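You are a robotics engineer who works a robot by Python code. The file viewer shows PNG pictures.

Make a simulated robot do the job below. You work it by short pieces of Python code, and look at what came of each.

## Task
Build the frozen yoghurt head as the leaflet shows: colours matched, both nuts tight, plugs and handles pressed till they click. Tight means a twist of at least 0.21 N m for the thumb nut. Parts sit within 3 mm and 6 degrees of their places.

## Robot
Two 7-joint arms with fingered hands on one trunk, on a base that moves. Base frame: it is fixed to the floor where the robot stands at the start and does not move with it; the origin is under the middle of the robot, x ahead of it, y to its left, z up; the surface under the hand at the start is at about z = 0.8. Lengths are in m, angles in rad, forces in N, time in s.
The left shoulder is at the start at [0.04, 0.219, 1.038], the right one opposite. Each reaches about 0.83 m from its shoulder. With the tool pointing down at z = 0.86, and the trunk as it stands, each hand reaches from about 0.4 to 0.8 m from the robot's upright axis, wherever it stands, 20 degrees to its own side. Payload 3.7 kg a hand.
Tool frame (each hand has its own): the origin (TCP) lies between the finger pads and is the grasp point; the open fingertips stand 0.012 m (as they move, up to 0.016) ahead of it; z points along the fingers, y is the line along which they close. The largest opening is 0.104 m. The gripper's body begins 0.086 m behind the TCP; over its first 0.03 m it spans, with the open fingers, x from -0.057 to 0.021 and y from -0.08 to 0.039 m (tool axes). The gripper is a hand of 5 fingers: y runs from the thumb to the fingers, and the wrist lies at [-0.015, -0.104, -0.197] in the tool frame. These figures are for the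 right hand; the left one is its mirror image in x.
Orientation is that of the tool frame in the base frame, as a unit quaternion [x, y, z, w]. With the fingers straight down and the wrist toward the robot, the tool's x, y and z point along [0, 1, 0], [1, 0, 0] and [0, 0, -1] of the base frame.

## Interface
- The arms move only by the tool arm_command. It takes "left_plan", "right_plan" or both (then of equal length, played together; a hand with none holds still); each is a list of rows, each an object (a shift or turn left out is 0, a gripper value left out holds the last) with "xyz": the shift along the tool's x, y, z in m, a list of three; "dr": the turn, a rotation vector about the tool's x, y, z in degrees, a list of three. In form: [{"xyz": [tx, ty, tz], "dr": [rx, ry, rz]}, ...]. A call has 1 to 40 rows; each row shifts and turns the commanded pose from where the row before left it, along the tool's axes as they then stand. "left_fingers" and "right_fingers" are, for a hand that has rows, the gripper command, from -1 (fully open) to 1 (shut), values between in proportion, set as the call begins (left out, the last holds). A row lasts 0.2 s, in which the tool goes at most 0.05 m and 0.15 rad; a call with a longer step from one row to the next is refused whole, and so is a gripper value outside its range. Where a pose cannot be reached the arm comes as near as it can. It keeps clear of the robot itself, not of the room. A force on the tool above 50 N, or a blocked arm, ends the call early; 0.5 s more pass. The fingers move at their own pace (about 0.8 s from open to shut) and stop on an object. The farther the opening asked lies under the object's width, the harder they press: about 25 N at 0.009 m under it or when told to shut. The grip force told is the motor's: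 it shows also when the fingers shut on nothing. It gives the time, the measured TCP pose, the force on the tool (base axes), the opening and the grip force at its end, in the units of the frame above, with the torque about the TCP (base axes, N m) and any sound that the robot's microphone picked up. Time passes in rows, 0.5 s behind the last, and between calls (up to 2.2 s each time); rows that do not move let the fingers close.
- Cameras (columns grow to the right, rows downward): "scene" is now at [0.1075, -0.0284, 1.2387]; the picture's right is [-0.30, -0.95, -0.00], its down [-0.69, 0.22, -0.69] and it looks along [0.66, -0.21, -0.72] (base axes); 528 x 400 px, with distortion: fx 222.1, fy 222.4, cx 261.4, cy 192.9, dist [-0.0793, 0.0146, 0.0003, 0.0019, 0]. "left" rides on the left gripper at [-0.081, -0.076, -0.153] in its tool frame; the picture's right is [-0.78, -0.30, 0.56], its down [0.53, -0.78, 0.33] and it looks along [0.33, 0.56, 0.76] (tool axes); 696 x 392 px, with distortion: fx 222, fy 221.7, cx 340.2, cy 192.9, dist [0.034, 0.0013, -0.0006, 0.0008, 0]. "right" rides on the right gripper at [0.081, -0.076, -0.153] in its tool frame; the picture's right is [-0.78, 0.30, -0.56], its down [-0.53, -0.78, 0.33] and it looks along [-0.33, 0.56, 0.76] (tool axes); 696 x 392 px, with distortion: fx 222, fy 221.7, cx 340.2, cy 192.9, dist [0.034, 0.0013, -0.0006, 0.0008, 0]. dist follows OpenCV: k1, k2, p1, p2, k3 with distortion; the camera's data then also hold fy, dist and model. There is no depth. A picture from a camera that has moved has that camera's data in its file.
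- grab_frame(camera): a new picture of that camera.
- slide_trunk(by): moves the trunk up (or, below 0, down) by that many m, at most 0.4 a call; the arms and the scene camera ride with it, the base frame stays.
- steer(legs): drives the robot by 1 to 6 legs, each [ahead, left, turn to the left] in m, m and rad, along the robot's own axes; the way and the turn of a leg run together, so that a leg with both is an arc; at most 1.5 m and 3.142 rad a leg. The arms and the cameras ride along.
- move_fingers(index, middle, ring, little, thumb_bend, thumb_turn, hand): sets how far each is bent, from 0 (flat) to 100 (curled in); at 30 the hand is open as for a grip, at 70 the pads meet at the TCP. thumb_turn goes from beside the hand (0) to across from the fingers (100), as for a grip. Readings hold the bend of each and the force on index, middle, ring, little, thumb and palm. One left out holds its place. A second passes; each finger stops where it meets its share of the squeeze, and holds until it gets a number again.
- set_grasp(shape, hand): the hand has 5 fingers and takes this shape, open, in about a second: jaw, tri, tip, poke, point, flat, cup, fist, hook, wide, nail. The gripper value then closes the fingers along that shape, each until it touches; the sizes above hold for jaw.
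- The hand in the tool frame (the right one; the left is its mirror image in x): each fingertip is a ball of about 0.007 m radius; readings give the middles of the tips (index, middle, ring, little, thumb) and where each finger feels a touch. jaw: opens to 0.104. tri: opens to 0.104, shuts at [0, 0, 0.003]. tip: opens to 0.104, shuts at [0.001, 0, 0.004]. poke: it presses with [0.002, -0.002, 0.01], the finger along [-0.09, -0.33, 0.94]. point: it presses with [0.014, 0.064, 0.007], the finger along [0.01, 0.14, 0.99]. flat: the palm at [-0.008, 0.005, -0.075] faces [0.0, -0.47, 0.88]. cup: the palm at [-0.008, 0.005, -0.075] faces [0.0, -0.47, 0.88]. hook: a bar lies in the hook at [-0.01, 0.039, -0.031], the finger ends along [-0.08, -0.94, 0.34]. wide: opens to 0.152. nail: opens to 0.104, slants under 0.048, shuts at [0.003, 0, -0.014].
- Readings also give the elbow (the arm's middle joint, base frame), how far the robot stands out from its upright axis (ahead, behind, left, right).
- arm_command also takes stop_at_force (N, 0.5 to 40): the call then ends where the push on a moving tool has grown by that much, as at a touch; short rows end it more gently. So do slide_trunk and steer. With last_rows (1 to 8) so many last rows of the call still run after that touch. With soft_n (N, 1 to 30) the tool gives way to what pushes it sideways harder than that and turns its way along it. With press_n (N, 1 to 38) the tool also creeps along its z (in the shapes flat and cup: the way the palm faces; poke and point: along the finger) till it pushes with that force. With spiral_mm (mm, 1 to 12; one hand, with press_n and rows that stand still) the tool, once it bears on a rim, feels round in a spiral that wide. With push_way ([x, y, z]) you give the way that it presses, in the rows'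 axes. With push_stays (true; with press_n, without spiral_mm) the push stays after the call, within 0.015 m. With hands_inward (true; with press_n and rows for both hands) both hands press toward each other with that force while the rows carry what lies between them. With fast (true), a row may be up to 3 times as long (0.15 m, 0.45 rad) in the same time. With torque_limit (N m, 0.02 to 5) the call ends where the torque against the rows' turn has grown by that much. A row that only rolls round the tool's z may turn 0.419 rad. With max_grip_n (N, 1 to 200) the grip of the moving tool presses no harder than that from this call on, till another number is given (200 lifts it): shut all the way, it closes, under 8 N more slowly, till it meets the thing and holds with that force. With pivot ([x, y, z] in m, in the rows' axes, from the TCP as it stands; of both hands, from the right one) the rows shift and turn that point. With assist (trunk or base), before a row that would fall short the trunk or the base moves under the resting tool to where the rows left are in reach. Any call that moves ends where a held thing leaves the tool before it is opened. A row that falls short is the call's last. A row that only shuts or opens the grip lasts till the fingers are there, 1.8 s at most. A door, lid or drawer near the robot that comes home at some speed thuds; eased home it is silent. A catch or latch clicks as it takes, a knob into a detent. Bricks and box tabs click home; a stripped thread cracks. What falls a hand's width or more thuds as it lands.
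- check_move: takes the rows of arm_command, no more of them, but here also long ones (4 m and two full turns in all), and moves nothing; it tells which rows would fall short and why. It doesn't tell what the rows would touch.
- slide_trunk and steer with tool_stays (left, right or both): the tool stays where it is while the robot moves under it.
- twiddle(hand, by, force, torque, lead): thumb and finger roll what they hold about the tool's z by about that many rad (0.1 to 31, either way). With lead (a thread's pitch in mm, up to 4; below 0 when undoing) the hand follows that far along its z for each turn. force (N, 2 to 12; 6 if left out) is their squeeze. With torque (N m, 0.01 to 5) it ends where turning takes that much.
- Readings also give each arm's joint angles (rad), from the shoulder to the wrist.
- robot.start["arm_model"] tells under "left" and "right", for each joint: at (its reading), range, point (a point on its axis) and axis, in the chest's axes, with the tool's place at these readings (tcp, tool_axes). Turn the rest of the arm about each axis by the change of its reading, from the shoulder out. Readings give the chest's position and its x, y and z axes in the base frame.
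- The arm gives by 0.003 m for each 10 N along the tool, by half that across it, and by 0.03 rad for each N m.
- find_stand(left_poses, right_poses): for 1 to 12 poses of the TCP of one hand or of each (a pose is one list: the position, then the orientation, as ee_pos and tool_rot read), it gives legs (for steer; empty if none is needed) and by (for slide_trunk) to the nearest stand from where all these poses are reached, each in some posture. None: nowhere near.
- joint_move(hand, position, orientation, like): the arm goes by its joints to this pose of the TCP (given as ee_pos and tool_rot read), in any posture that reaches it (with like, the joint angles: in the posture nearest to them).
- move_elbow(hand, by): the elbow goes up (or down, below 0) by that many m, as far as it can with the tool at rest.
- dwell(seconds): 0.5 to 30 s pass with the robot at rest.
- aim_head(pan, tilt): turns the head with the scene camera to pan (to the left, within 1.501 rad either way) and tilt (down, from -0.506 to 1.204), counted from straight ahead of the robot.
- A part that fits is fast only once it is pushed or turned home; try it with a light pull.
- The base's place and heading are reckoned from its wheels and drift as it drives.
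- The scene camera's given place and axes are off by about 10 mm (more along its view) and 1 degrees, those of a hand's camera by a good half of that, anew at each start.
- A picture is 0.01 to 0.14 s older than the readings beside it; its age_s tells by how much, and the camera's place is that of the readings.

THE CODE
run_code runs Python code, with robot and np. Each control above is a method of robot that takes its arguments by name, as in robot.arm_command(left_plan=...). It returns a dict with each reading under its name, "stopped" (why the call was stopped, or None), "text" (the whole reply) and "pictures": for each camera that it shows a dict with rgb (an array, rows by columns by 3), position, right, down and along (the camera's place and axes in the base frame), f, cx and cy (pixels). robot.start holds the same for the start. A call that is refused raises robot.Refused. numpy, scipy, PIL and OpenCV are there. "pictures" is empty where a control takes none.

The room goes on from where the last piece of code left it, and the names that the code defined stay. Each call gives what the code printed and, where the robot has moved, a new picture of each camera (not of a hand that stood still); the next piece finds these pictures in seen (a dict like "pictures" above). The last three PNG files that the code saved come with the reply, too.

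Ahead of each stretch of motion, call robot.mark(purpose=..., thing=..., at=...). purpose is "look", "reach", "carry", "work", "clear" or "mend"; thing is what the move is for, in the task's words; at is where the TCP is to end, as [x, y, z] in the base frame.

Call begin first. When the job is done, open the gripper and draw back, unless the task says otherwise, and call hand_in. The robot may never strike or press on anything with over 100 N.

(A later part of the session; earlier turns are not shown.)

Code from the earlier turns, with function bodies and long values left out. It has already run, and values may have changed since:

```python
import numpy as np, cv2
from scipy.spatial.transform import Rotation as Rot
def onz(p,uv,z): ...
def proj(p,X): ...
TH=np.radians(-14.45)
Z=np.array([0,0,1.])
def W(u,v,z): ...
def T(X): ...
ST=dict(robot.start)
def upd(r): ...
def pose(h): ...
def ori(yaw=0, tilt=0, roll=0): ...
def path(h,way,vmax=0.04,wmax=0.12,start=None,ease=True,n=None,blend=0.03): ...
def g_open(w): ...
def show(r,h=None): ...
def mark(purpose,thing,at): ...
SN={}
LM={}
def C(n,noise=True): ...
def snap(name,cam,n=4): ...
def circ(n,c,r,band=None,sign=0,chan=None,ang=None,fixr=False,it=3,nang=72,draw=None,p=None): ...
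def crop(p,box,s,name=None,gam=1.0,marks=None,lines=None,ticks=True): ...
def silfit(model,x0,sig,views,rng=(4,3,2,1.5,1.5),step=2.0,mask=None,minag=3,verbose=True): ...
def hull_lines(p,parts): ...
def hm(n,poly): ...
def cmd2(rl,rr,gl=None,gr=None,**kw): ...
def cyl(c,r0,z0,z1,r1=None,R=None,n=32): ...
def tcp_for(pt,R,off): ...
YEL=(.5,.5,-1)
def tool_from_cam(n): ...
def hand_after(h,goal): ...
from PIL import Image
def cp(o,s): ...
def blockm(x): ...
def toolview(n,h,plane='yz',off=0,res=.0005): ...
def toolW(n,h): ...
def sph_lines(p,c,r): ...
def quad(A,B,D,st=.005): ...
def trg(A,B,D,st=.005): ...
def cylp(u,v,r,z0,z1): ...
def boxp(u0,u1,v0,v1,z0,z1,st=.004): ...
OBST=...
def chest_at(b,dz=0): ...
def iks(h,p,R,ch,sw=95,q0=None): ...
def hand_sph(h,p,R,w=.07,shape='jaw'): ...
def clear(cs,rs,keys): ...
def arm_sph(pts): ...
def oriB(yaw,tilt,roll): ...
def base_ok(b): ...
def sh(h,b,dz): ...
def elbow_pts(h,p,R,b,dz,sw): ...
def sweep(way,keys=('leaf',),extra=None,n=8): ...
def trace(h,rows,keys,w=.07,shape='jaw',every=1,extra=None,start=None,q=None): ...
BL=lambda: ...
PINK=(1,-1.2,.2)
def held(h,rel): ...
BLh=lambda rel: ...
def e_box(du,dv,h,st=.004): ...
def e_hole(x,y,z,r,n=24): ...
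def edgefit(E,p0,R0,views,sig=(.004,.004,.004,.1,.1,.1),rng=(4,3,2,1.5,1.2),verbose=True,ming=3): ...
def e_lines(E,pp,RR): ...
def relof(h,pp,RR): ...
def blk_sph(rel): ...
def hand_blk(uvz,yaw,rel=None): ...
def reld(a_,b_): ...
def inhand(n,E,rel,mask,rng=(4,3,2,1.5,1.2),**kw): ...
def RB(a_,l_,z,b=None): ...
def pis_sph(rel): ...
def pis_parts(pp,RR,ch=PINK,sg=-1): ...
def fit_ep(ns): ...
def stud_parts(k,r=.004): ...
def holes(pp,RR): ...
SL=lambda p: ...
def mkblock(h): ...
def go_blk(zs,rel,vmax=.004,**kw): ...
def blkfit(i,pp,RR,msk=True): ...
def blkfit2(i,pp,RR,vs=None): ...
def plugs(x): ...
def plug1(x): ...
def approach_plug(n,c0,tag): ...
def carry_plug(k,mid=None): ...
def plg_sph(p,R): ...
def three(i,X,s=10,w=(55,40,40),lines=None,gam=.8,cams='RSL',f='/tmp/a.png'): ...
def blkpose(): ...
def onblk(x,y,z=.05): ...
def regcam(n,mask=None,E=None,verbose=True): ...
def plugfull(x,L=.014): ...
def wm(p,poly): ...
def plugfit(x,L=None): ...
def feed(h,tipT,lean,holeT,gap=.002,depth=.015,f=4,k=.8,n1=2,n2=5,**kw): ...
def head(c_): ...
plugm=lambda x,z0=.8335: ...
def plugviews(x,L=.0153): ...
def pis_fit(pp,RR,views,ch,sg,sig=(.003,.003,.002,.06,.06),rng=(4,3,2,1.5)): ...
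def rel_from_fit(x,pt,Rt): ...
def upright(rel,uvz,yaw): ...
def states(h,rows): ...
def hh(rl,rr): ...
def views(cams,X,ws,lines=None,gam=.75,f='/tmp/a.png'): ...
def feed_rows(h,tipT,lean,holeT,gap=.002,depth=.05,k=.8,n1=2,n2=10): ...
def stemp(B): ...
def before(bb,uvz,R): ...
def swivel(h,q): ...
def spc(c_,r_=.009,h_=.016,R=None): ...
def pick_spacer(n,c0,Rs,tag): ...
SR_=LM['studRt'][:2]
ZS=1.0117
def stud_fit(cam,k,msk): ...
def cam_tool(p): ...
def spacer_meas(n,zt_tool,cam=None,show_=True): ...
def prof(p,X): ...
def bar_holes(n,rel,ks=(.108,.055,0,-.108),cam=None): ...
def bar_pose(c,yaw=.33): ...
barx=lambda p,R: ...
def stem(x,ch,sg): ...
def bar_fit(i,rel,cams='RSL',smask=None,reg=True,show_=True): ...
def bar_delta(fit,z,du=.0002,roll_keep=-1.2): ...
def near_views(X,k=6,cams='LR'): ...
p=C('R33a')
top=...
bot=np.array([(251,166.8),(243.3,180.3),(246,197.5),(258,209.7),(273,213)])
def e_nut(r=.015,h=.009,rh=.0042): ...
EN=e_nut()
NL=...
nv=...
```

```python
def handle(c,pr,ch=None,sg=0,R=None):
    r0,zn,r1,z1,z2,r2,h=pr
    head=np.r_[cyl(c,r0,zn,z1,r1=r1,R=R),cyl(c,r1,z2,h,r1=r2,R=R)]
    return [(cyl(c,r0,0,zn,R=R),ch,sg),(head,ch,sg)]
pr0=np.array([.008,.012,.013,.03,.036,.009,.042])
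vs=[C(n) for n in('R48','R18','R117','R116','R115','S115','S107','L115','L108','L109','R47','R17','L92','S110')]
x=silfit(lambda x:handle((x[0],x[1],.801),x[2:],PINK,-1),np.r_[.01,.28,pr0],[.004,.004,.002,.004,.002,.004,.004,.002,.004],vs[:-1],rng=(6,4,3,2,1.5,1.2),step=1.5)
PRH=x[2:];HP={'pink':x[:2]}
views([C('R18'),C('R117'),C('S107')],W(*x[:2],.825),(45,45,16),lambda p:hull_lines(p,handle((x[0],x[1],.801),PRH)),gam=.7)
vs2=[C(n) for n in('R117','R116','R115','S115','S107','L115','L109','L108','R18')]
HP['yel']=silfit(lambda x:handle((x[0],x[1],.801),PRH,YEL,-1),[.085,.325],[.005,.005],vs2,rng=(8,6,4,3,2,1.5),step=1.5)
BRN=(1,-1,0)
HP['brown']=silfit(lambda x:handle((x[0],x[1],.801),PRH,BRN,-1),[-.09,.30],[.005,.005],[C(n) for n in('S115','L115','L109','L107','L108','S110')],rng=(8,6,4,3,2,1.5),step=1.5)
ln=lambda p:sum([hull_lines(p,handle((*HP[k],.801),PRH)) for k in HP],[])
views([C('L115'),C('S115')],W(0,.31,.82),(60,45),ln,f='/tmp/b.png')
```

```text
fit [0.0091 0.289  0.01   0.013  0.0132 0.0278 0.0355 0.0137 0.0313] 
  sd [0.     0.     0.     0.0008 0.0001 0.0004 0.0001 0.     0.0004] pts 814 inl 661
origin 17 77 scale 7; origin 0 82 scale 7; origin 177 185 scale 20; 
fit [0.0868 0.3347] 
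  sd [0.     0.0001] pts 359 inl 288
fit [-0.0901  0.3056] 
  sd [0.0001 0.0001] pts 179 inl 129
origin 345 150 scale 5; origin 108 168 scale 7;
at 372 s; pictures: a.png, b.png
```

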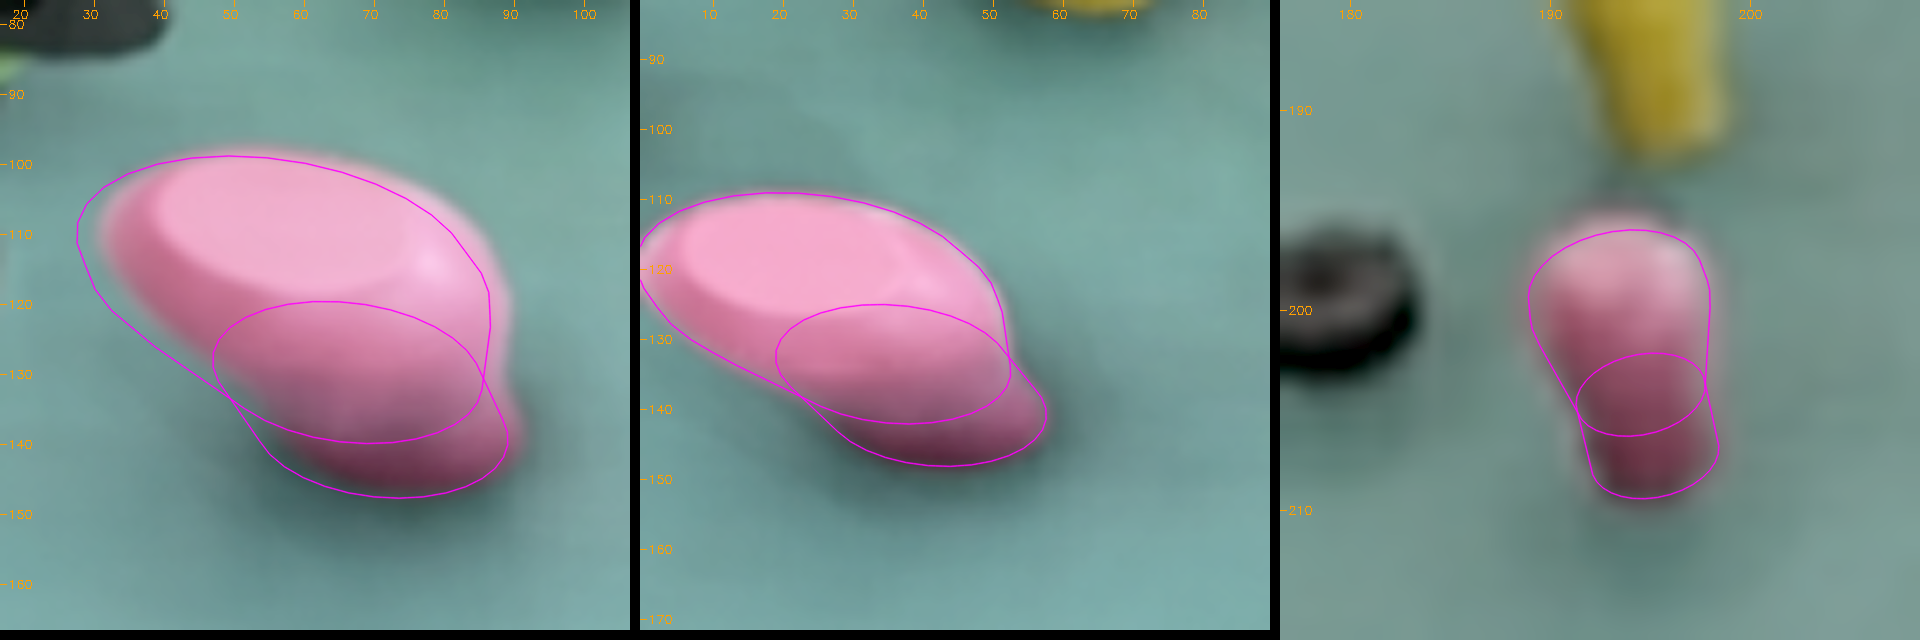

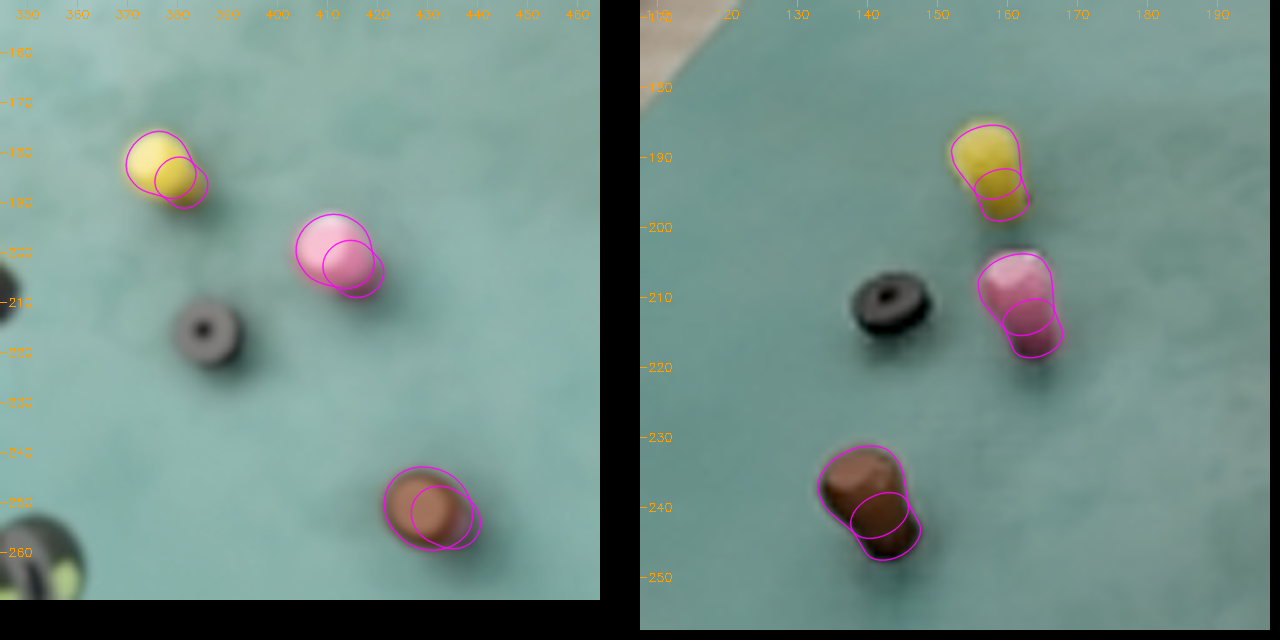

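```python
from scipy.spatial import cKDTree
OBST['handles']=cKDTree(np.concatenate([[T(q) for q in cyl((*HP[k],.801),.0135,z,z,n=16)] for k in HP for z in(.01,.02,.03,.039)]))
OBST['bar']=cKDTree(np.array([[-.0033+a,.0015+b,.9938] for a in(-.014,0,.014) for b in np.linspace(-.125,.125,51)]))
NRc=np.array([.0128,-.2947]);NLc=np.array([.0155,.3519])
p,R=pose('right');RnR=ori(-12);RnL=ori(16)
rr=[{}]*2+path('right',[(p+Z*.05,R),(W(0,-.2,1.06),ori(-8)),(W(*NRc,.96),RnR),(W(*NRc,.865),RnR)],vmax=.042,blend=.04);print(len(rr))
rl=path('left',[(W(.0,.35,.97),ori(12)),(W(*NLc,.875),RnL)],n=len(rr),blend=.05)
trace('right',rr,('stems','studs','bar','block','leaf'),w=.04,shape='tri',every=1)
trace('left',rl,('handles','leaf','block'),w=.104,shape='tri',every=5)
print(robot.check_move(left_plan=rl,right_plan=rr)['text'][:200])
```

```text
15
0 [-0.005  0.003  1.006] [ 2.05  0.3  -1.63  1.68 -1.74  1.49 -1.72] e 0.000 {'stems': (0.013, 18), 'studs': (0.058, 22), 'bar': (0.005, 18), 'block': (0.026, 18), 'leaf': (0.166, 16)}
1 [-0.005  0.003  1.006] [ 2.05  0.3  -1.63  1.68 -1.74  1.49 -1.72] e 0.000 {'stems': (0.013, 18), 'studs': (0.058, 22), 'bar': (0.005, 18), 'block': (0.026, 18), 'leaf': (0.166, 16)}
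2 [-0.005  0.003  1.026] [ 2.08  0.29 -1.6   1.65 -1.71  1.51 -1.76] e 0.000 {'stems': (0.016, 18), 'studs': (0.07, 22), 'bar': (0.021, 18), 'block': (0.046, 18), 'leaf': (0.176, 16)}
3 [-0.005 -0.009  1.051] [ 2.12  0.31 -1.59  1.62 -1.66  1.53 -1.81] e 0.000 {'stems': (0.023, 15), 'studs': (0.081, 22), 'bar': (0.045, 18), 'block': (0.071, 18), 'leaf': (0.188, 16)}
4 [-0.004 -0.048  1.057] [ 2.16  0.42 -1.63  1.68 -1.64  1.52 -1.83] e 0.000 {'stems': (0.027, 18), 'studs': (0.057, 18), 'bar': (0.051, 18), 'block': (0.077, 18), 'leaf': (0.19, 16)}
5 [-0.003 -0.089  1.058] [ 2.2   0.52 -1.68  1.73 -1.61  1.49 -1.86] e 0.000 {'stems': (0.038, 15), 'studs': (0.04, 18), 'bar': (0.051, 18), 'block': (0.078, 18), 'leaf': (0.19, 16)}
6 [-0.002 -0.129  1.059] [ 2.26  0.62 -1.75  1.77 -1.59  1.46 -1.91] e 0.000 {'stems': (0.069, 15), 'studs': (0.043, 15), 'bar': (0.053, 15), 'block': (0.079, 15), 'leaf': (0.189, 16)}
7 [-0.001 -0.17   1.059] [ 2.32  0.71 -1.84  1.8  -1.57  1.42 -1.96] e 0.000 {'stems': (0.107, 15), 'studs': (0.066, 15), 'bar': (0.066, 15), 'block': (0.088, 15), 'leaf': (0.189, 16)}
8 [ 0.001 -0.205  1.048] [ 2.37  0.79 -1.93  1.82 -1.57  1.37 -2.  ] e 0.000 {'stems': (0.14, 12), 'studs': (0.091, 12), 'bar': (0.085, 15), 'block': (0.101, 15), 'leaf': (0.182, 16)}
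9 [ 0.005 -0.235  1.023] [ 2.38  0.86 -2.02  1.87 -1.61  1.31 -2.01] e 0.000 {'stems': (0.158, 10), 'studs': (0.113, 13), 'bar': (0.102, 12), 'block': (0.111, 15), 'leaf': (0.166, 16)}
10 [ 0.008 -0.263  0.994] [ 2.37  0.92 -2.11  1.9  -1.67  1.25 -2.01] e 0.000 {'stems': (0.147, 10), 'studs': (0.13, 9), 'bar': (0.123, 13), 'block': (0.129, 12), 'leaf': (0.148, 16)}
11 [ 0.012 -0.285  0.963] [ 2.35  0.98 -2.17  1.92 -1.74  1.19 -2.  ] e 0.000 {'stems': (0.141, 10), 'studs': (0.114, 10), 'bar': (0.119, 10), 'block': (0.142, 10), 'leaf': (0.13, 16)}
12 [ 0.013 -0.295  0.926] [ 2.27  1.01 -2.19  1.95 -1.84  1.14 -1.96] e 0.000 {'stems': (0.13, 10), 'studs': (0.093, 10), 'bar': (0.093, 10), 'block': (0.113, 10), 'leaf': (0.111, 16)}
13 [ 0.013 -0.295  0.885] [ 2.16  1.04 -2.17  1.97 -1.96  1.11 -1.89] e 0.000 {'stems': (0.119, 10), 'studs': (0.074, 10), 'bar': (0.066, 10), 'block': (0.08, 10), 'leaf': (0.09, 16)}
14 [ 0.013 -0.295  0.865] [ 2.09  1.04 -2.16  1.98 -2.01  1.09 -1.86] e 0.000 {'stems': (0.116, 10), 'studs': (0.069, 10), 'bar': (0.056, 10), 'block': (0.067, 10), 'leaf': (0.08, 16)}
0 [-0.093  0.33   1.073] [ 0.07  2.13  0.39  1.98  1.91 -1.17  0.62] e 0.000 {'handles': (0.223, 15), 'leaf': (0.356, 15), 'block': (0.212, 15)}
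5 [-0.035  0.342  1.009] [-0.31  2.06  0.58  1.94  1.62 -1.13  0.82] e 0.000 {'handles': (0.158, 12), 'leaf': (0.319, 15), 'block': (0.21, 15)}
10 [0.005 0.351 0.935] [-0.7   2.03  0.77  1.89  1.37 -1.09  1.  ] e 0.000 {'handles': (0.083, 15), 'leaf': (0.3, 15), 'block': (0.151, 10)}
14 [0.016 0.352 0.875] [-0.94  2.    0.89  1.89  1.19 -1.05  1.13] e 0.000 {'handles': (0.024, 15), 'leaf': (0.279, 10), 'block': (0.112, 10)}
every row is in reach
left fingertips at the last pose, as now bent (base frame): [[0.606, 0.267, 0.871], [0.606, 0.283, 0.871], [0.574, 0.3, 0.93], [0.573, 0.312, 0.937], [0.557, 0.275, 0.872]]
right
at 372 s; pictures: scene
```

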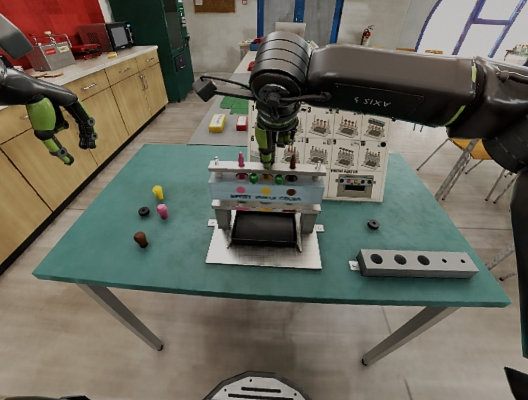

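```python
rl=[{}]+path('left',[(W(.0,.35,.97),ori(12)),(W(*NLc,.875),RnL)],n=len(rr)-1,blend=.05)
mark('clear','bar',p+Z*.05)
r=cmd2(rl[:4],rr[:4],None,g_open(.04)) if False else None
mark('reach','thumb nut',W(*NRc,.865))
r=cmd2(rl,rr,None,g_open(.04))
if not r['stopped']:
    r=upd(robot.set_grasp(shape='tip',hand='right'));r=upd(robot.set_grasp(shape='tip',hand='left'));show(r)
print(ST['right_fingertips'],ST['left_fingertips'],ST['left_joint angles'],ST['right_joint angles'])
for c_,n in(('right','R'),('left','L'),('scene','S')): snap(n+'118',c_)
Image.fromarray(crop(C('S118'),(200,135,335,200),12)).save('/tmp/a.png')
```

```text
left T [0.0181 0.3515 0.877 ] F [0.4, 0.0, -0.4] M [0.04, 0.01, 0.0] w 0.0325 gf 0.1 ff [0.0, 0.0, 0.0, 0.0, 0.0, 0.1]
right T [ 0.013  -0.2955  0.8633] F [-1.1, 0.6, 0.0] M [0.02, -0.01, 0.0] w 0.0382 gf 0.1 ff [0.1, 0.0, 0.0, 0.1, 0.0, 0.1]
stopped: None | time: 378.2 | left joints allow a turn about the tool's z of: [2.094, -1.745] | right joints allow a turn about the tool's z of: [5.411, -0.698]
left T [0.018  0.3515 0.8772] F [0.3, 1.1, -0.4] M [-0.04, 0.0, -0.01] w 0.0962 gf 0.0 ff [0.0, 0.0, 0.1, 0.1, 0.0, 0.0]
right T [ 0.013  -0.2957  0.8633] F [1.3, 0.1, 0.3] M [0.0, 0.0, 0.0] w 0.1013 gf 0.0 ff [0.0, 0.1, 0.0, 0.0, 0.1, 0.1]
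stopped: None | time: 380.1
[[0.0008, 0.0565, 0.0026], [-0.0091, -0.0043, -0.0467], [-0.0243, -0.0072, -0.0552], [-0.036, -0.0089, -0.0621], [0.0, -0.0595, 0.002]] [[-0.0004, 0.0574, 0.0035], [0.0093, -0.0035, -0.0452], [0.025, -0.0064, -0.0546], [0.037, -0.0076, -0.0624], [0.0, -0.0581, 0.0015]] [-0.572, 2.316, 0.276, 1.887, 1.358, -0.674, 1.272] [1.817, 1.098, -1.805, 1.981, -2.065, 1.241, -1.943]
at 382 s; pictures: scene, right, left, a.png
```

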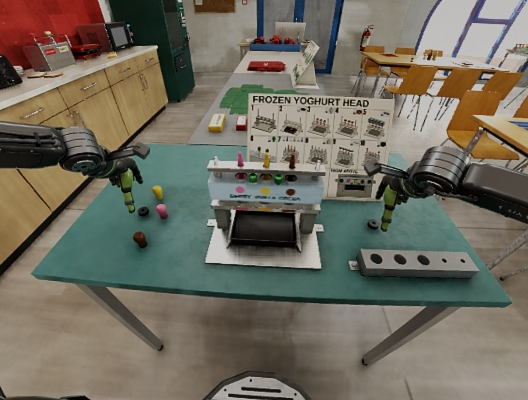

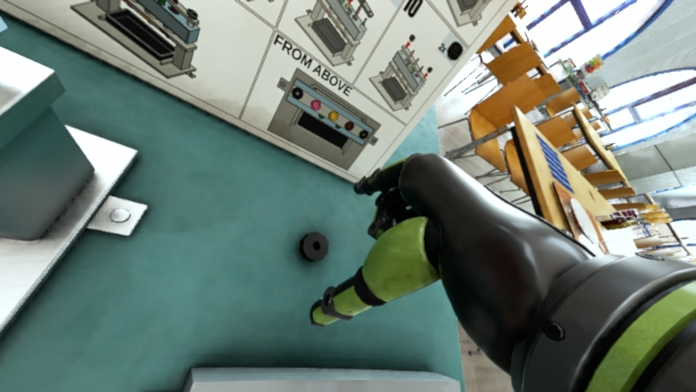

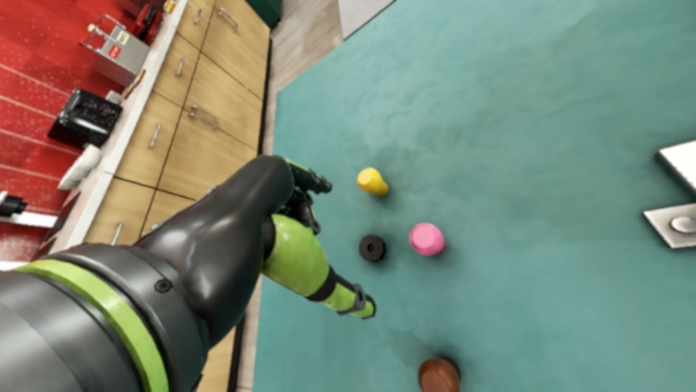

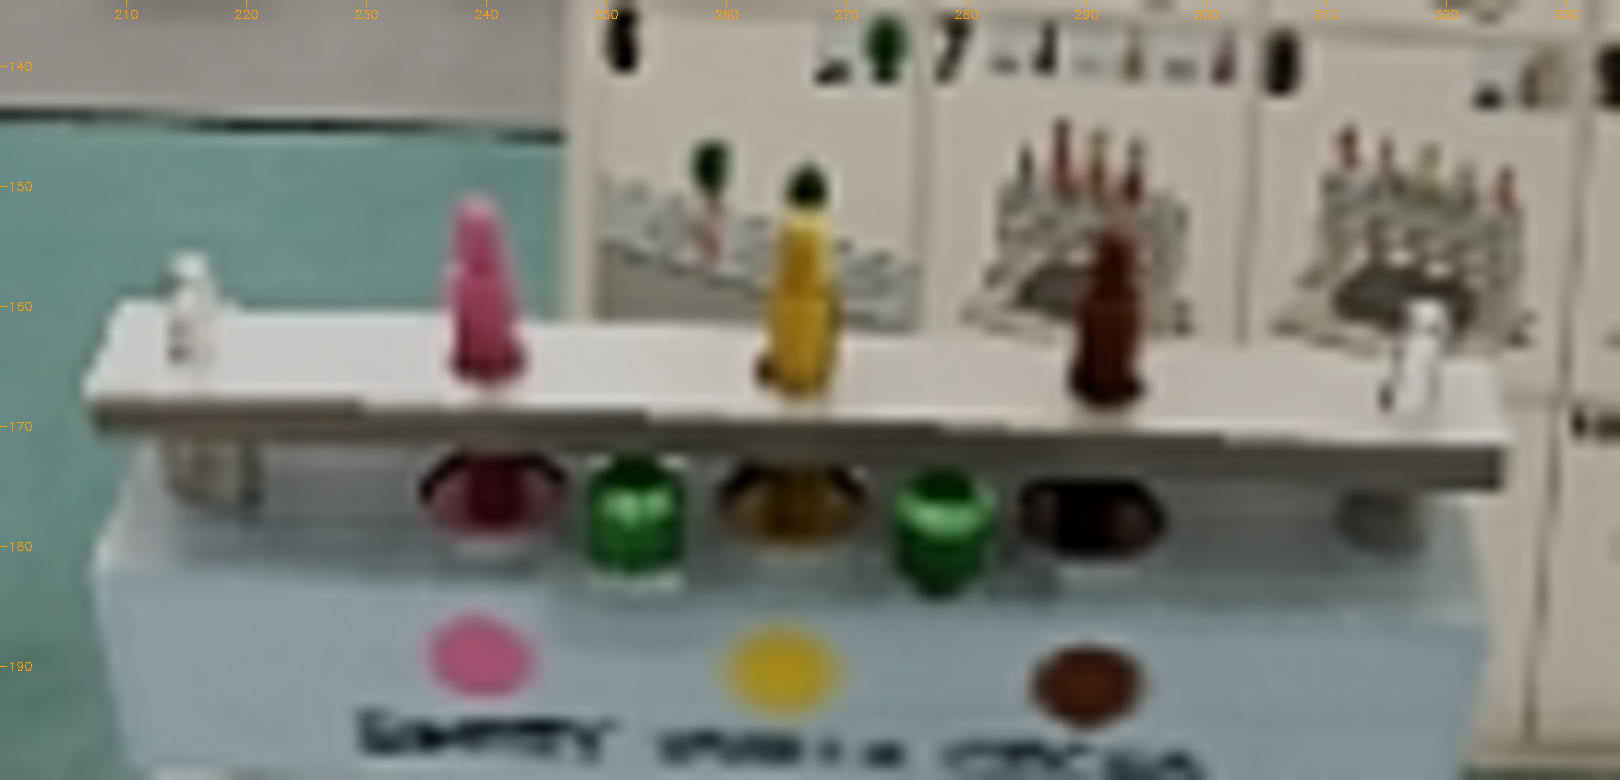

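```python
TG={}
for h,n,c0,ph in(('right','R118',NRc,6.1),('left','L118',NLc,-2)):
    f_=circ(n,(*c0,.8138),.004,sign=1,band=.003);pt,Rt=tool_from_cam(n);p,R=pose(h)
    e_=edgefit(EN,W(*f_['c']),Rot.from_euler('z',TH+np.radians(ph)),[C(n)],sig=(.001,.001,.0002,.002,.002,.15),rng=(2,1.5,1.2))
    print(h,np.round(f_['c'],4),round(f_['r'],4),'cam-fk',np.round((pt-p)*1000,1));TG[h]=(f_['c'],p-pt,e_)
views([C('R118'),C('L118')],W(*NRc,.81),(24,24),lambda p:e_lines(EN,*TG[p['cam']][2]),gam=.5) if False else None
Image.fromarray(np.hstack([crop(C('R118'),(290,222,340,272),12,gam=.5,lines=e_lines(EN,*TG['right'][2])),crop(C('L118'),(348,223,398,273),12,gam=.5,lines=e_lines(EN,*TG['left'][2]))])).save('/tmp/a.png')
```

```text
pos [ 0.0117 -0.2931  0.8138] rot(u,v,z) deg [0.01 0.01 6.22] sd [0.09 0.13 0.2 ] [0.11 0.11 1.99] pts 72 inl 70
right [ 0.0118 -0.2933  0.8138] 0.0042 cam-fk [0.1 0.4 0. ]
pos [0.0161 0.3542 0.8138] rot(u,v,z) deg [ 0.01 -0.   -4.83] sd [0.12 0.13 0.2 ] [0.11 0.11 2.3 ] pts 69 inl 68
left [0.0161 0.354  0.8138] 0.004 cam-fk [-0.1  1.  -0. ]
at 382 s; pictures: a.png
```

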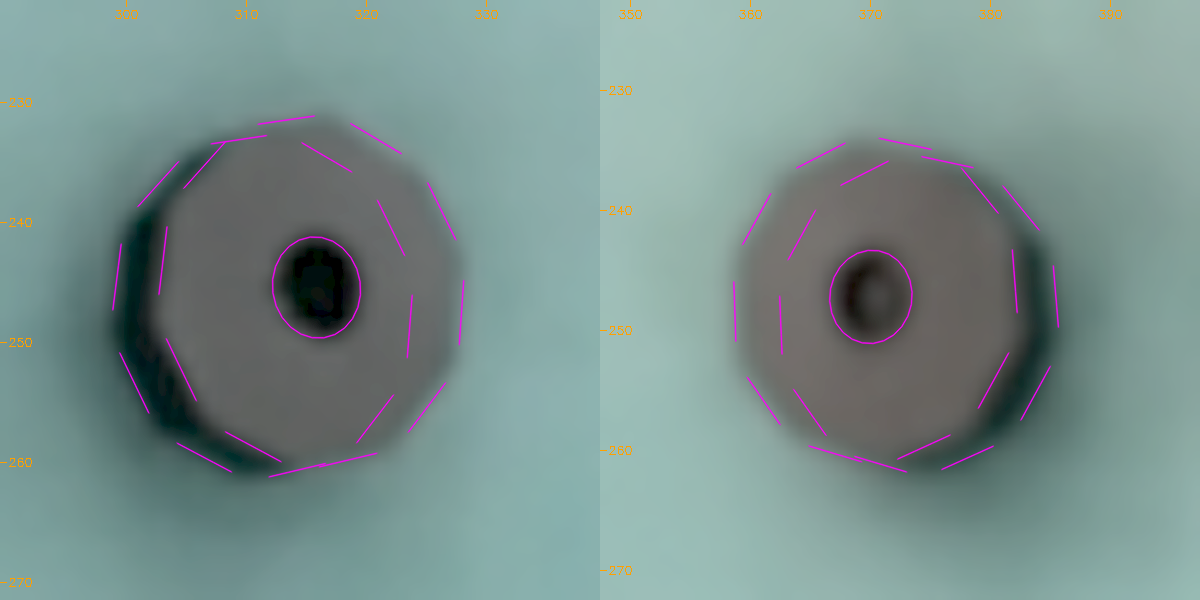

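```python
RnL=ori(15)
Gs={h:tcp_for((*TG[h][0][:2],.8103),R_,[sx*.0006,-.0007,.0035])+TG[h][1]*[1,1,0] for h,R_,sx in(('right',RnR,1),('left',RnL,-1))}
rr=path('right',[(Gs['right']+Z*.025,RnR),(Gs['right'],RnR)],n=7,blend=.005);rl=path('left',[(Gs['left']+Z*.035,RnL),(Gs['left'],RnL)],n=7,blend=.005)
mark('reach','thumb nut',Gs['right'])
r=cmd2(rl,rr,g_open(.044),g_open(.044),stop_at_force=3)
print(ST['right_fingertips'],ST['left_fingertips'])
for c_,n in(('right','R'),('left','L')): snap(n+'119a',c_)
for h,n in(('right','R119a'),('left','L119a')):
    f_=circ(n,TG[h][0],.004,sign=1,band=.003);pt,Rt=tool_from_cam(n);print(h,np.round(f_['c'],4),round(f_['r'],4),'top hole in tool',np.round(Rt.inv().apply(W(*f_['c'])-pt),4),f_['uv'])
Image.fromarray(np.hstack([crop(C('R119a'),(300,185,390,290),8,gam=.6),crop(C('L119a'),(295,185,385,290),8,gam=.6)])).save('/tmp/a.png')
```

```text
left T [0.0148 0.3551 0.8122] F [-0.3, -0.5, -0.3] M [-0.01, 0.01, 0.01] w 0.0441 gf 0.1 ff [0.2, 0.0, 0.1, 0.0, 0.0, 0.0]
right T [ 0.0119 -0.2946  0.8119] F [0.1, 0.3, 0.1] M [-0.01, -0.02, -0.02] w 0.0444 gf 0.0 ff [0.0, 0.0, 0.0, 0.0, 0.0, 0.0]
stopped: None | time: 385.1 | left joints allow a turn about the tool's z of: [0.349, -1.571] | right joints allow a turn about the tool's z of: [5.411, -0.698]
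[[-0.001, 0.0288, 0.004], [-0.0091, -0.0043, -0.0467], [-0.0245, -0.0067, -0.0555], [-0.0364, -0.0077, -0.0618], [-0.0003, -0.0298, 0.0029]] [[0.0002, 0.0293, 0.0043], [0.0087, -0.0039, -0.0472], [0.025, -0.0064, -0.0546], [0.0364, -0.009, -0.0629], [-0.0003, -0.0293, 0.003]]
right [ 0.0119 -0.2939  0.8138] 0.0044 top hole in tool [ 0.0002 -0.001  -0.0016] [346.5895 236.7602]
left [0.0156 0.3537 0.8138] 0.0035 top hole in tool [-0.0011  0.0007 -0.0021] [338.2262 232.6668]
at 385 s; pictures: scene, right, left, a.png
```

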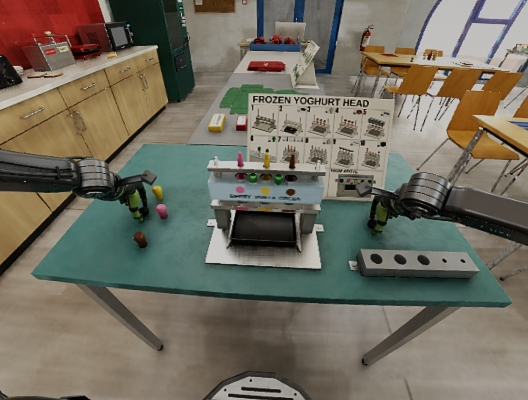

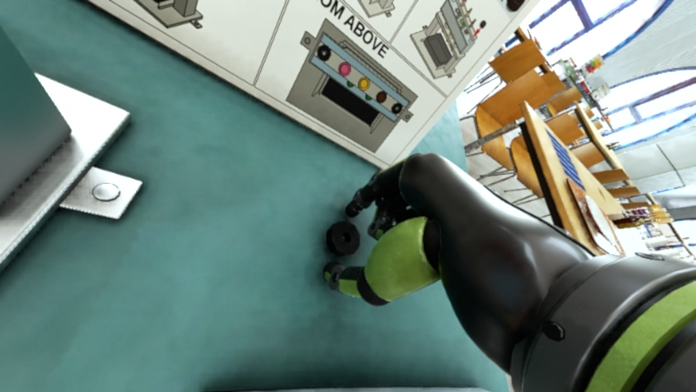

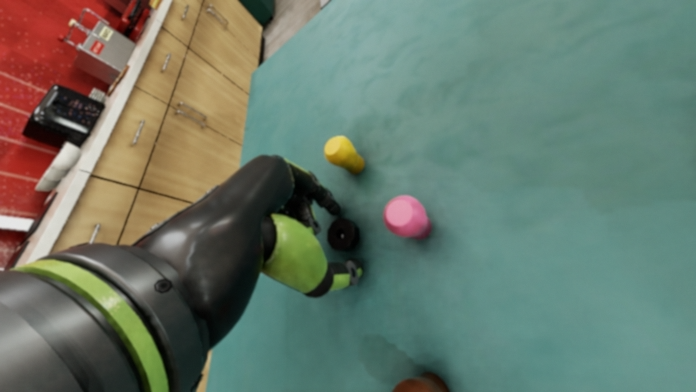

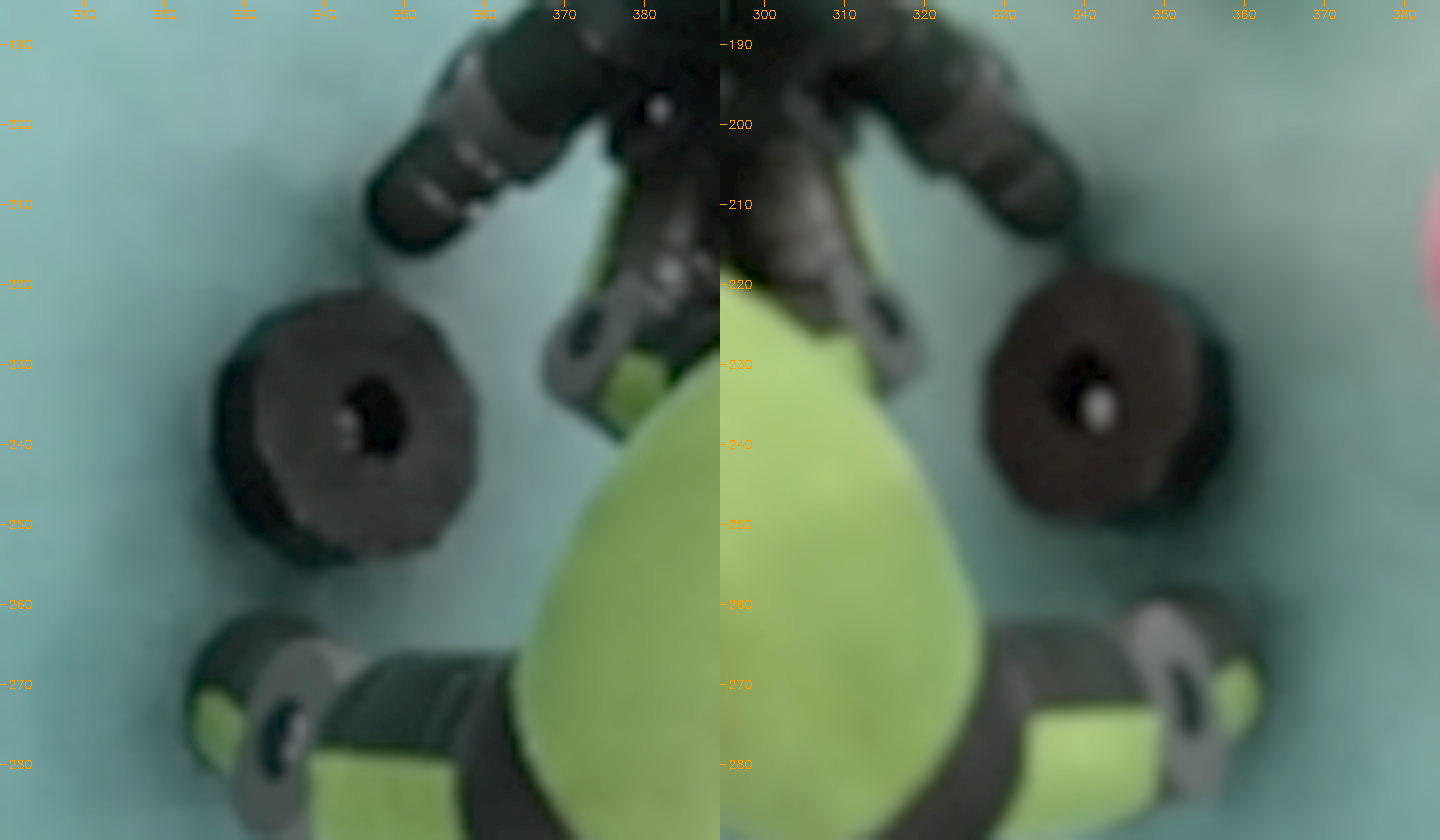

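```python
EN2=EN[:-1]
for h,n,ph in(('right','R119a',6.1),('left','L119a',-3)):
    pt,Rt=tool_from_cam(n);e_=edgefit(EN2,W(*TG[h][0]),Rot.from_euler('z',TH+np.radians(ph)),[C(n)],sig=(.002,.002,.0002,.002,.002,.15),rng=(3,2,1.5,1.2),ming=1.5)
    print(h,'top centre in tool',np.round(Rt.inv().apply(e_[0]-pt),4));TG[h+'e']=e_
Image.fromarray(np.hstack([crop(C('R119a'),(315,210,370,265),14,gam=.5,lines=e_lines(EN,*TG['righte'])),crop(C('L119a'),(315,210,370,265),14,gam=.5,lines=e_lines(EN,*TG['lefte']))])).save('/tmp/a.png')
```

```text
pos [ 0.0115 -0.2933  0.8138] rot(u,v,z) deg [-0.    0.01  6.45] sd [0.12 0.16 0.19] [0.11 0.11 1.92] pts 48 inl 48
right top centre in tool [ 0.0007 -0.0015 -0.0016]
pos [0.0146 0.3521 0.8137] rot(u,v,z) deg [-0.01  0.01 -7.87] sd [0.18 0.16 0.2 ] [0.11 0.11 2.36] pts 46 inl 46
left top centre in tool [-0.0024 -0.0007 -0.002 ]
at 385 s; pictures: a.png
```

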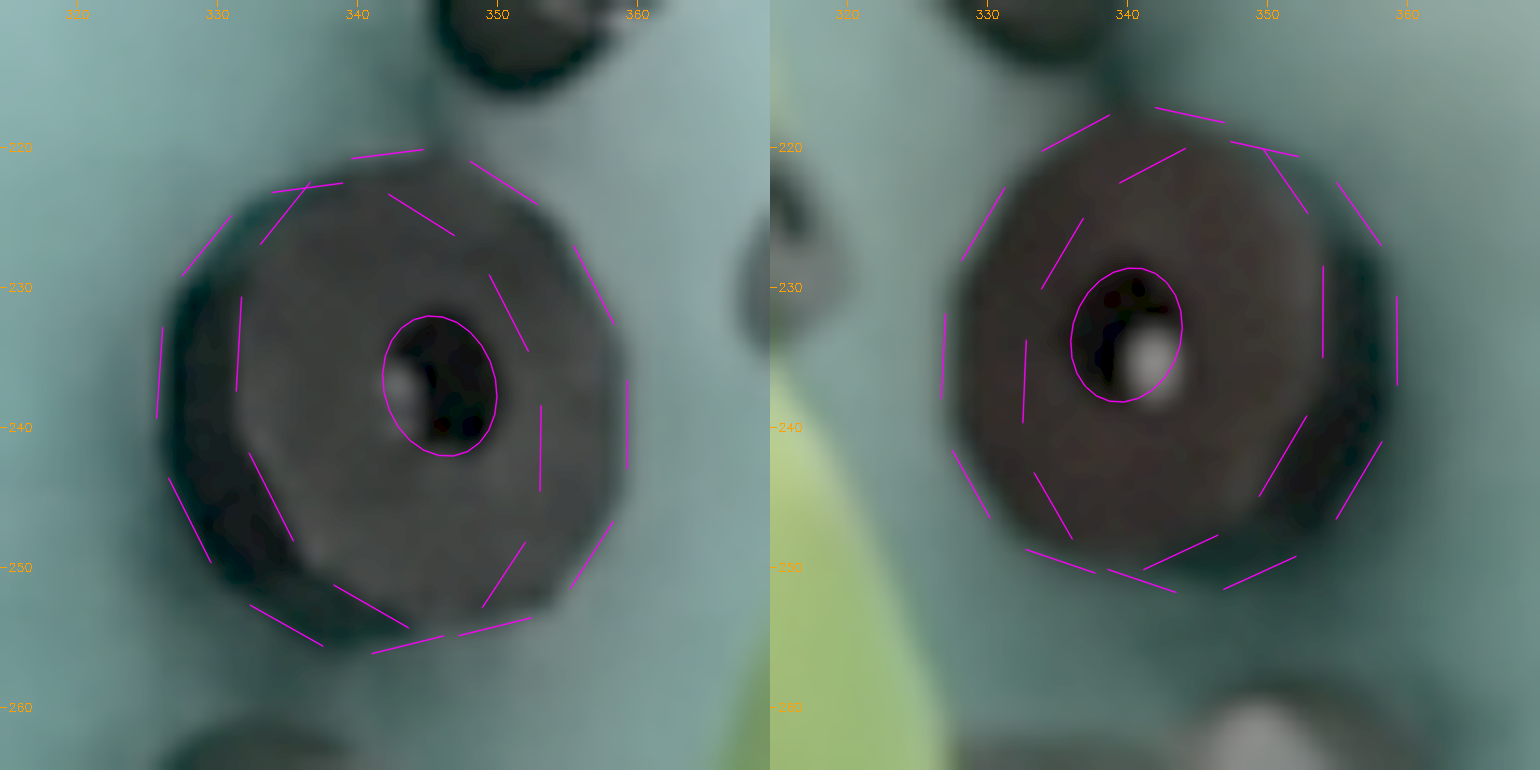

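```python
rl=[dict(xyz=[-.002,-.0004,0],dr=[0,0,3.])]+[{}]*3;rr=[dict(xyz=[.0005,-.0008,0])]+[{}]*3
r=cmd2(rl,rr,1.,1.,max_grip_n=7.5)
for h in('right','left'): print(ST[h+'_fingertips'][0],ST[h+'_fingertips'][4],r.get(h+'_touch'))
RELN={}
for c_,n in(('right','R'),('left','L')): snap(n+'119b',c_)
TIPR=[[(338,200),(362,195),(368,215),(356,226),(345,224)],[(322,262),(330,248),(346,247),(366,252),(380,215),(440,215),(440,300),(330,290)]]
TIPL=[[(322,195),(345,200),(346,218),(336,223),(320,214)],[(364,258),(356,243),(340,243),(322,250),(305,215),(250,215),(250,300),(356,290)]]
for h,n,ph,m in(('right','R119b',6.1,TIPR),('left','L119b',-6,TIPL)):
    pt,Rt=tool_from_cam(n);e_=edgefit(EN2,TG[h+'e'][0],TG[h+'e'][1],[hm(n,m)],sig=(.002,.002,.0002,.01,.01,.15),rng=(3,2,1.5,1.2),ming=1.5)
    RELN[h]=(Rt.inv().apply(e_[0]-pt),Rt.inv()*e_[1]);print(h,'top centre in tool',np.round(RELN[h][0],4));TG[h+'f']=e_
Image.fromarray(np.hstack([crop(C('R119b'),(310,200,380,275),11,gam=.5,lines=e_lines(EN,*TG['rightf'])),crop(C('L119b'),(305,200,375,275),11,gam=.5,lines=e_lines(EN,*TG['leftf']))])).save('/tmp/a.png')
```

```text
left T [0.014  0.3529 0.8123] F [0.6, 0.0, 1.1] M [0.01, 0.03, -0.01] w 0.0261 gf 4.6 ff [4.3, 0.0, 0.0, 0.0, 3.9, 0.0]
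right T [ 0.0116 -0.2945  0.8122] F [-0.2, -0.8, -0.3] M [-0.01, 0.02, -0.02] w 0.0268 gf 6.7 ff [2.5, 0.0, 0.0, 0.1, 2.5, 0.0]
stopped: None | time: 386.4 | left joints allow a turn about the tool's z of: [0.175, -1.571] | right joints allow a turn about the tool's z of: [5.411, -0.698]
[0.0005, 0.0206, 0.0047] [0.0009, -0.0207, 0.002] [[0.0013, 0.0151, 0.0032], None, None, None, [0.0019, -0.0139, 0.003]]
[0.0002, 0.0192, 0.0045] [-0.0003, -0.0219, 0.0034] [[0.0015, 0.0147, 0.0049], None, None, None, [0.0005, -0.0164, 0.0034]]
pos [ 0.0134 -0.2936  0.8138] rot(u,v,z) deg [0.16 0.05 8.14] sd [0.19 0.17 0.2 ] [0.46 0.55 2.42] pts 33 inl 32
right top centre in tool [ 0.0008  0.0007 -0.0013]
pos [0.0147 0.3529 0.8137] rot(u,v,z) deg [-0.14 -0.07 -8.19] sd [0.25 0.19 0.2 ] [0.53 0.55 2.91] pts 30 inl 30
left top centre in tool [ 0.0007 -0.001  -0.0012]
at 386 s; pictures: scene, right, left, a.png
```

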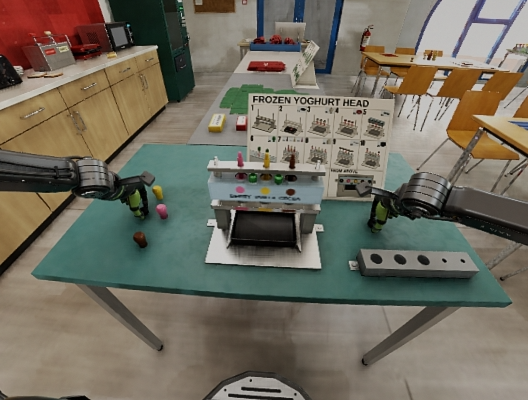

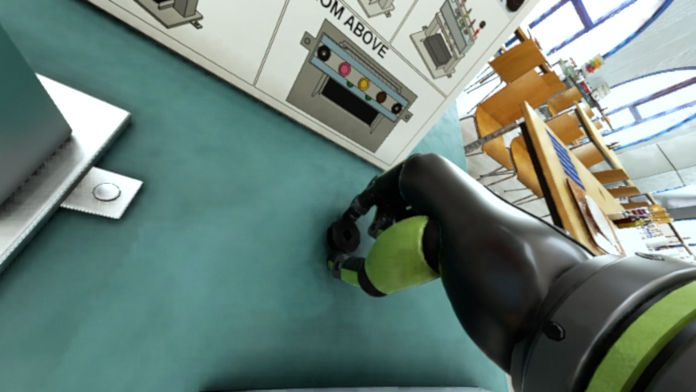

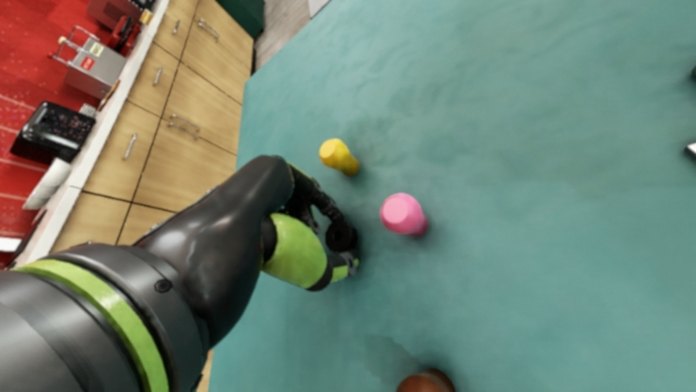

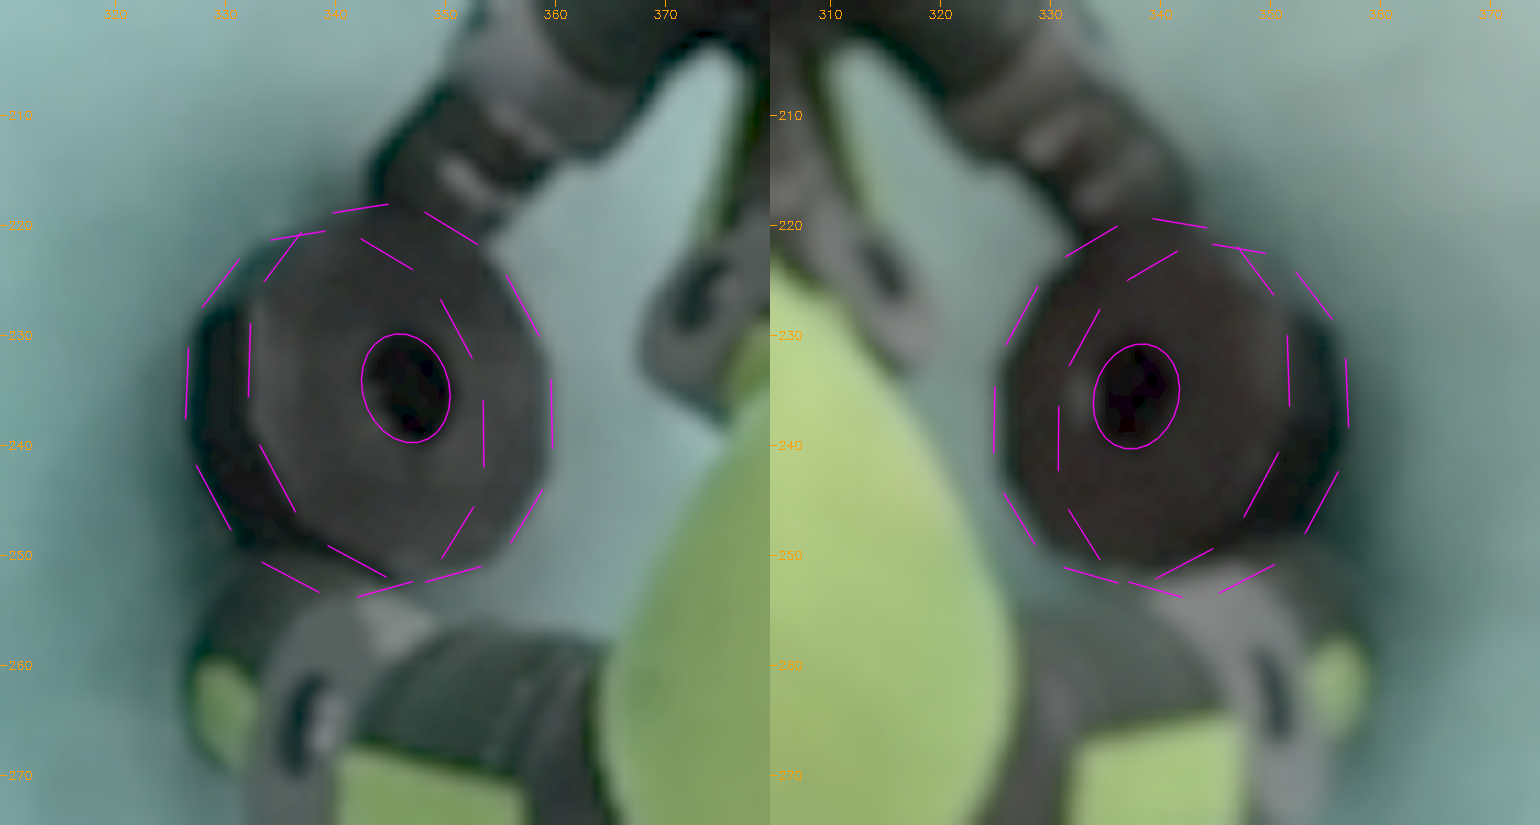

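```python
NH=.0128
def nut_pose(h,foot,yaw):
    R=ori(yaw);return W(*foot)-R.apply(RELN[h][0]+[0,0,NH]),R
pr,Rr=pose('right');pl,Rl=pose('left')
wr=nut_pose('right',(SR_[0],SR_[1],ZS+.008),4);wl=(W(-.005,.205,1.04),ori(6))
rr=path('right',[(pr+Z*.07,Rr),(W(.005,-.21,1.045),ori(-2)),(wr[0]+Z*.012,wr[1]),wr],vmax=.036,blend=.04);print(len(rr))
rl=path('left',[(pl+Z*.09,Rl),wl],n=len(rr),blend=.04)
trace('right',rr,('stems','studs','bar','leaf'),w=.03,shape='tri',every=1)
trace('left',rl,('handles','bar','stems'),w=.03,shape='tri',every=2)
hh(rl,rr)
t_=robot.check_move(left_plan=rl,right_plan=rr)['text'];print(t_[:40])
```

```text
12
0 [ 0.012 -0.294  0.829] [ 1.76  1.1  -1.86  1.99 -2.16  1.17 -1.88] e 0.000 {'stems': (0.116, 10), 'studs': (0.068, 10), 'bar': (0.051, 10), 'leaf': (0.065, 16)}
1 [ 0.012 -0.294  0.861] [ 1.88  1.09 -1.89  1.99 -2.07  1.21 -1.91] e 0.000 {'stems': (0.115, 10), 'studs': (0.068, 10), 'bar': (0.055, 10), 'leaf': (0.083, 16)}
2 [ 0.011 -0.287  0.893] [ 1.97  1.07 -1.9   1.98 -1.98  1.24 -1.94] e 0.000 {'stems': (0.115, 10), 'studs': (0.072, 10), 'bar': (0.066, 10), 'leaf': (0.099, 16)}
3 [ 0.01  -0.273  0.924] [ 2.05  1.03 -1.9   1.97 -1.9   1.27 -1.98] e 0.000 {'stems': (0.115, 10), 'studs': (0.082, 10), 'bar': (0.083, 10), 'leaf': (0.116, 16)}
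4 [ 0.009 -0.257  0.954] [ 2.11  0.99 -1.88  1.95 -1.82  1.3  -2.01] e 0.000 {'stems': (0.121, 10), 'studs': (0.099, 10), 'bar': (0.105, 10), 'leaf': (0.132, 16)}
5 [ 0.008 -0.242  0.983] [ 2.16  0.95 -1.85  1.92 -1.75  1.33 -2.05] e 0.000 {'stems': (0.134, 10), 'studs': (0.11, 9), 'bar': (0.103, 9), 'leaf': (0.148, 16)}
6 [ 0.006 -0.226  1.013] [ 2.2   0.9  -1.81  1.87 -1.68  1.37 -2.09] e 0.000 {'stems': (0.152, 10), 'studs': (0.105, 15), 'bar': (0.09, 15), 'leaf': (0.164, 16)}
7 [ 0.005 -0.206  1.035] [ 2.21  0.84 -1.77  1.84 -1.64  1.4  -2.11] e 0.000 {'stems': (0.136, 15), 'studs': (0.087, 15), 'bar': (0.076, 15), 'leaf': (0.176, 16)}
8 [ 0.002 -0.179  1.044] [ 2.19  0.78 -1.71  1.82 -1.63  1.43 -2.09] e 0.000 {'stems': (0.109, 15), 'studs': (0.063, 15), 'bar': (0.057, 15), 'leaf': (0.183, 16)}
9 [-0.001 -0.144  1.044] [ 2.14  0.71 -1.64  1.81 -1.65  1.46 -2.05] e 0.000 {'stems': (0.075, 15), 'studs': (0.035, 15), 'bar': (0.039, 15), 'leaf': (0.185, 19)}
10 [-0.004 -0.11   1.04 ] [ 2.09  0.63 -1.59  1.8  -1.67  1.47 -2.01] e 0.000 {'stems': (0.04, 15), 'studs': (0.021, 15), 'bar': (0.033, 15), 'leaf': (0.185, 19)}
11 [-0.004 -0.108  1.031] [ 2.08  0.63 -1.59  1.82 -1.69  1.47 -2.  ] e 0.000 {'stems': (0.037, 15), 'studs': (0.016, 15), 'bar': (0.024, 15), 'leaf': (0.181, 19)}
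0 [0.014 0.353 0.826] [-0.7   2.28  0.27  1.89  1.16 -0.59  1.36] e 0.000 {'handles': (0.016, 16), 'bar': (0.103, 10), 'stems': (0.167, 10)}
2 [0.014 0.352 0.878] [-0.54  2.32  0.24  1.89  1.4  -0.61  1.18] e 0.000 {'handles': (0.042, 15), 'bar': (0.108, 10), 'stems': (0.168, 10)}
4 [0.011 0.331 0.922] [-0.45  2.38  0.26  1.9   1.56 -0.67  1.08] e 0.000 {'handles': (0.075, 15), 'bar': (0.113, 10), 'stems': (0.159, 10)}
6 [0.006 0.292 0.959] [-0.41  2.43  0.35  1.92  1.67 -0.74  1.06] e 0.000 {'handles': (0.105, 15), 'bar': (0.12, 10), 'stems': (0.145, 10)}
8 [0.001 0.254 0.995] [-0.38  2.48  0.46  1.91  1.77 -0.82  1.04] e 0.000 {'handles': (0.141, 18), 'bar': (0.113, 13), 'stems': (0.146, 10)}
10 [-0.004  0.215  1.031] [-0.38  2.54  0.58  1.87  1.86 -0.92  1.03] e 0.000 {'handles': (0.184, 18), 'bar': (0.08, 15), 'stems': (0.14, 15)}
11 [-0.005  0.205  1.04 ] [-0.38  2.55  0.62  1.86  1.88 -0.94  1.02] e 0.000 {'handles': (0.195, 18), 'bar': (0.075, 15), 'stems': (0.131, 15)}
hand to hand [0.39 0.39 0.39 0.37 0.34 0.31 0.28 0.25 0.2  0.15 0.1  0.09]
every row is in reach
left fingertips at
at 386 s; pictures: scene
```

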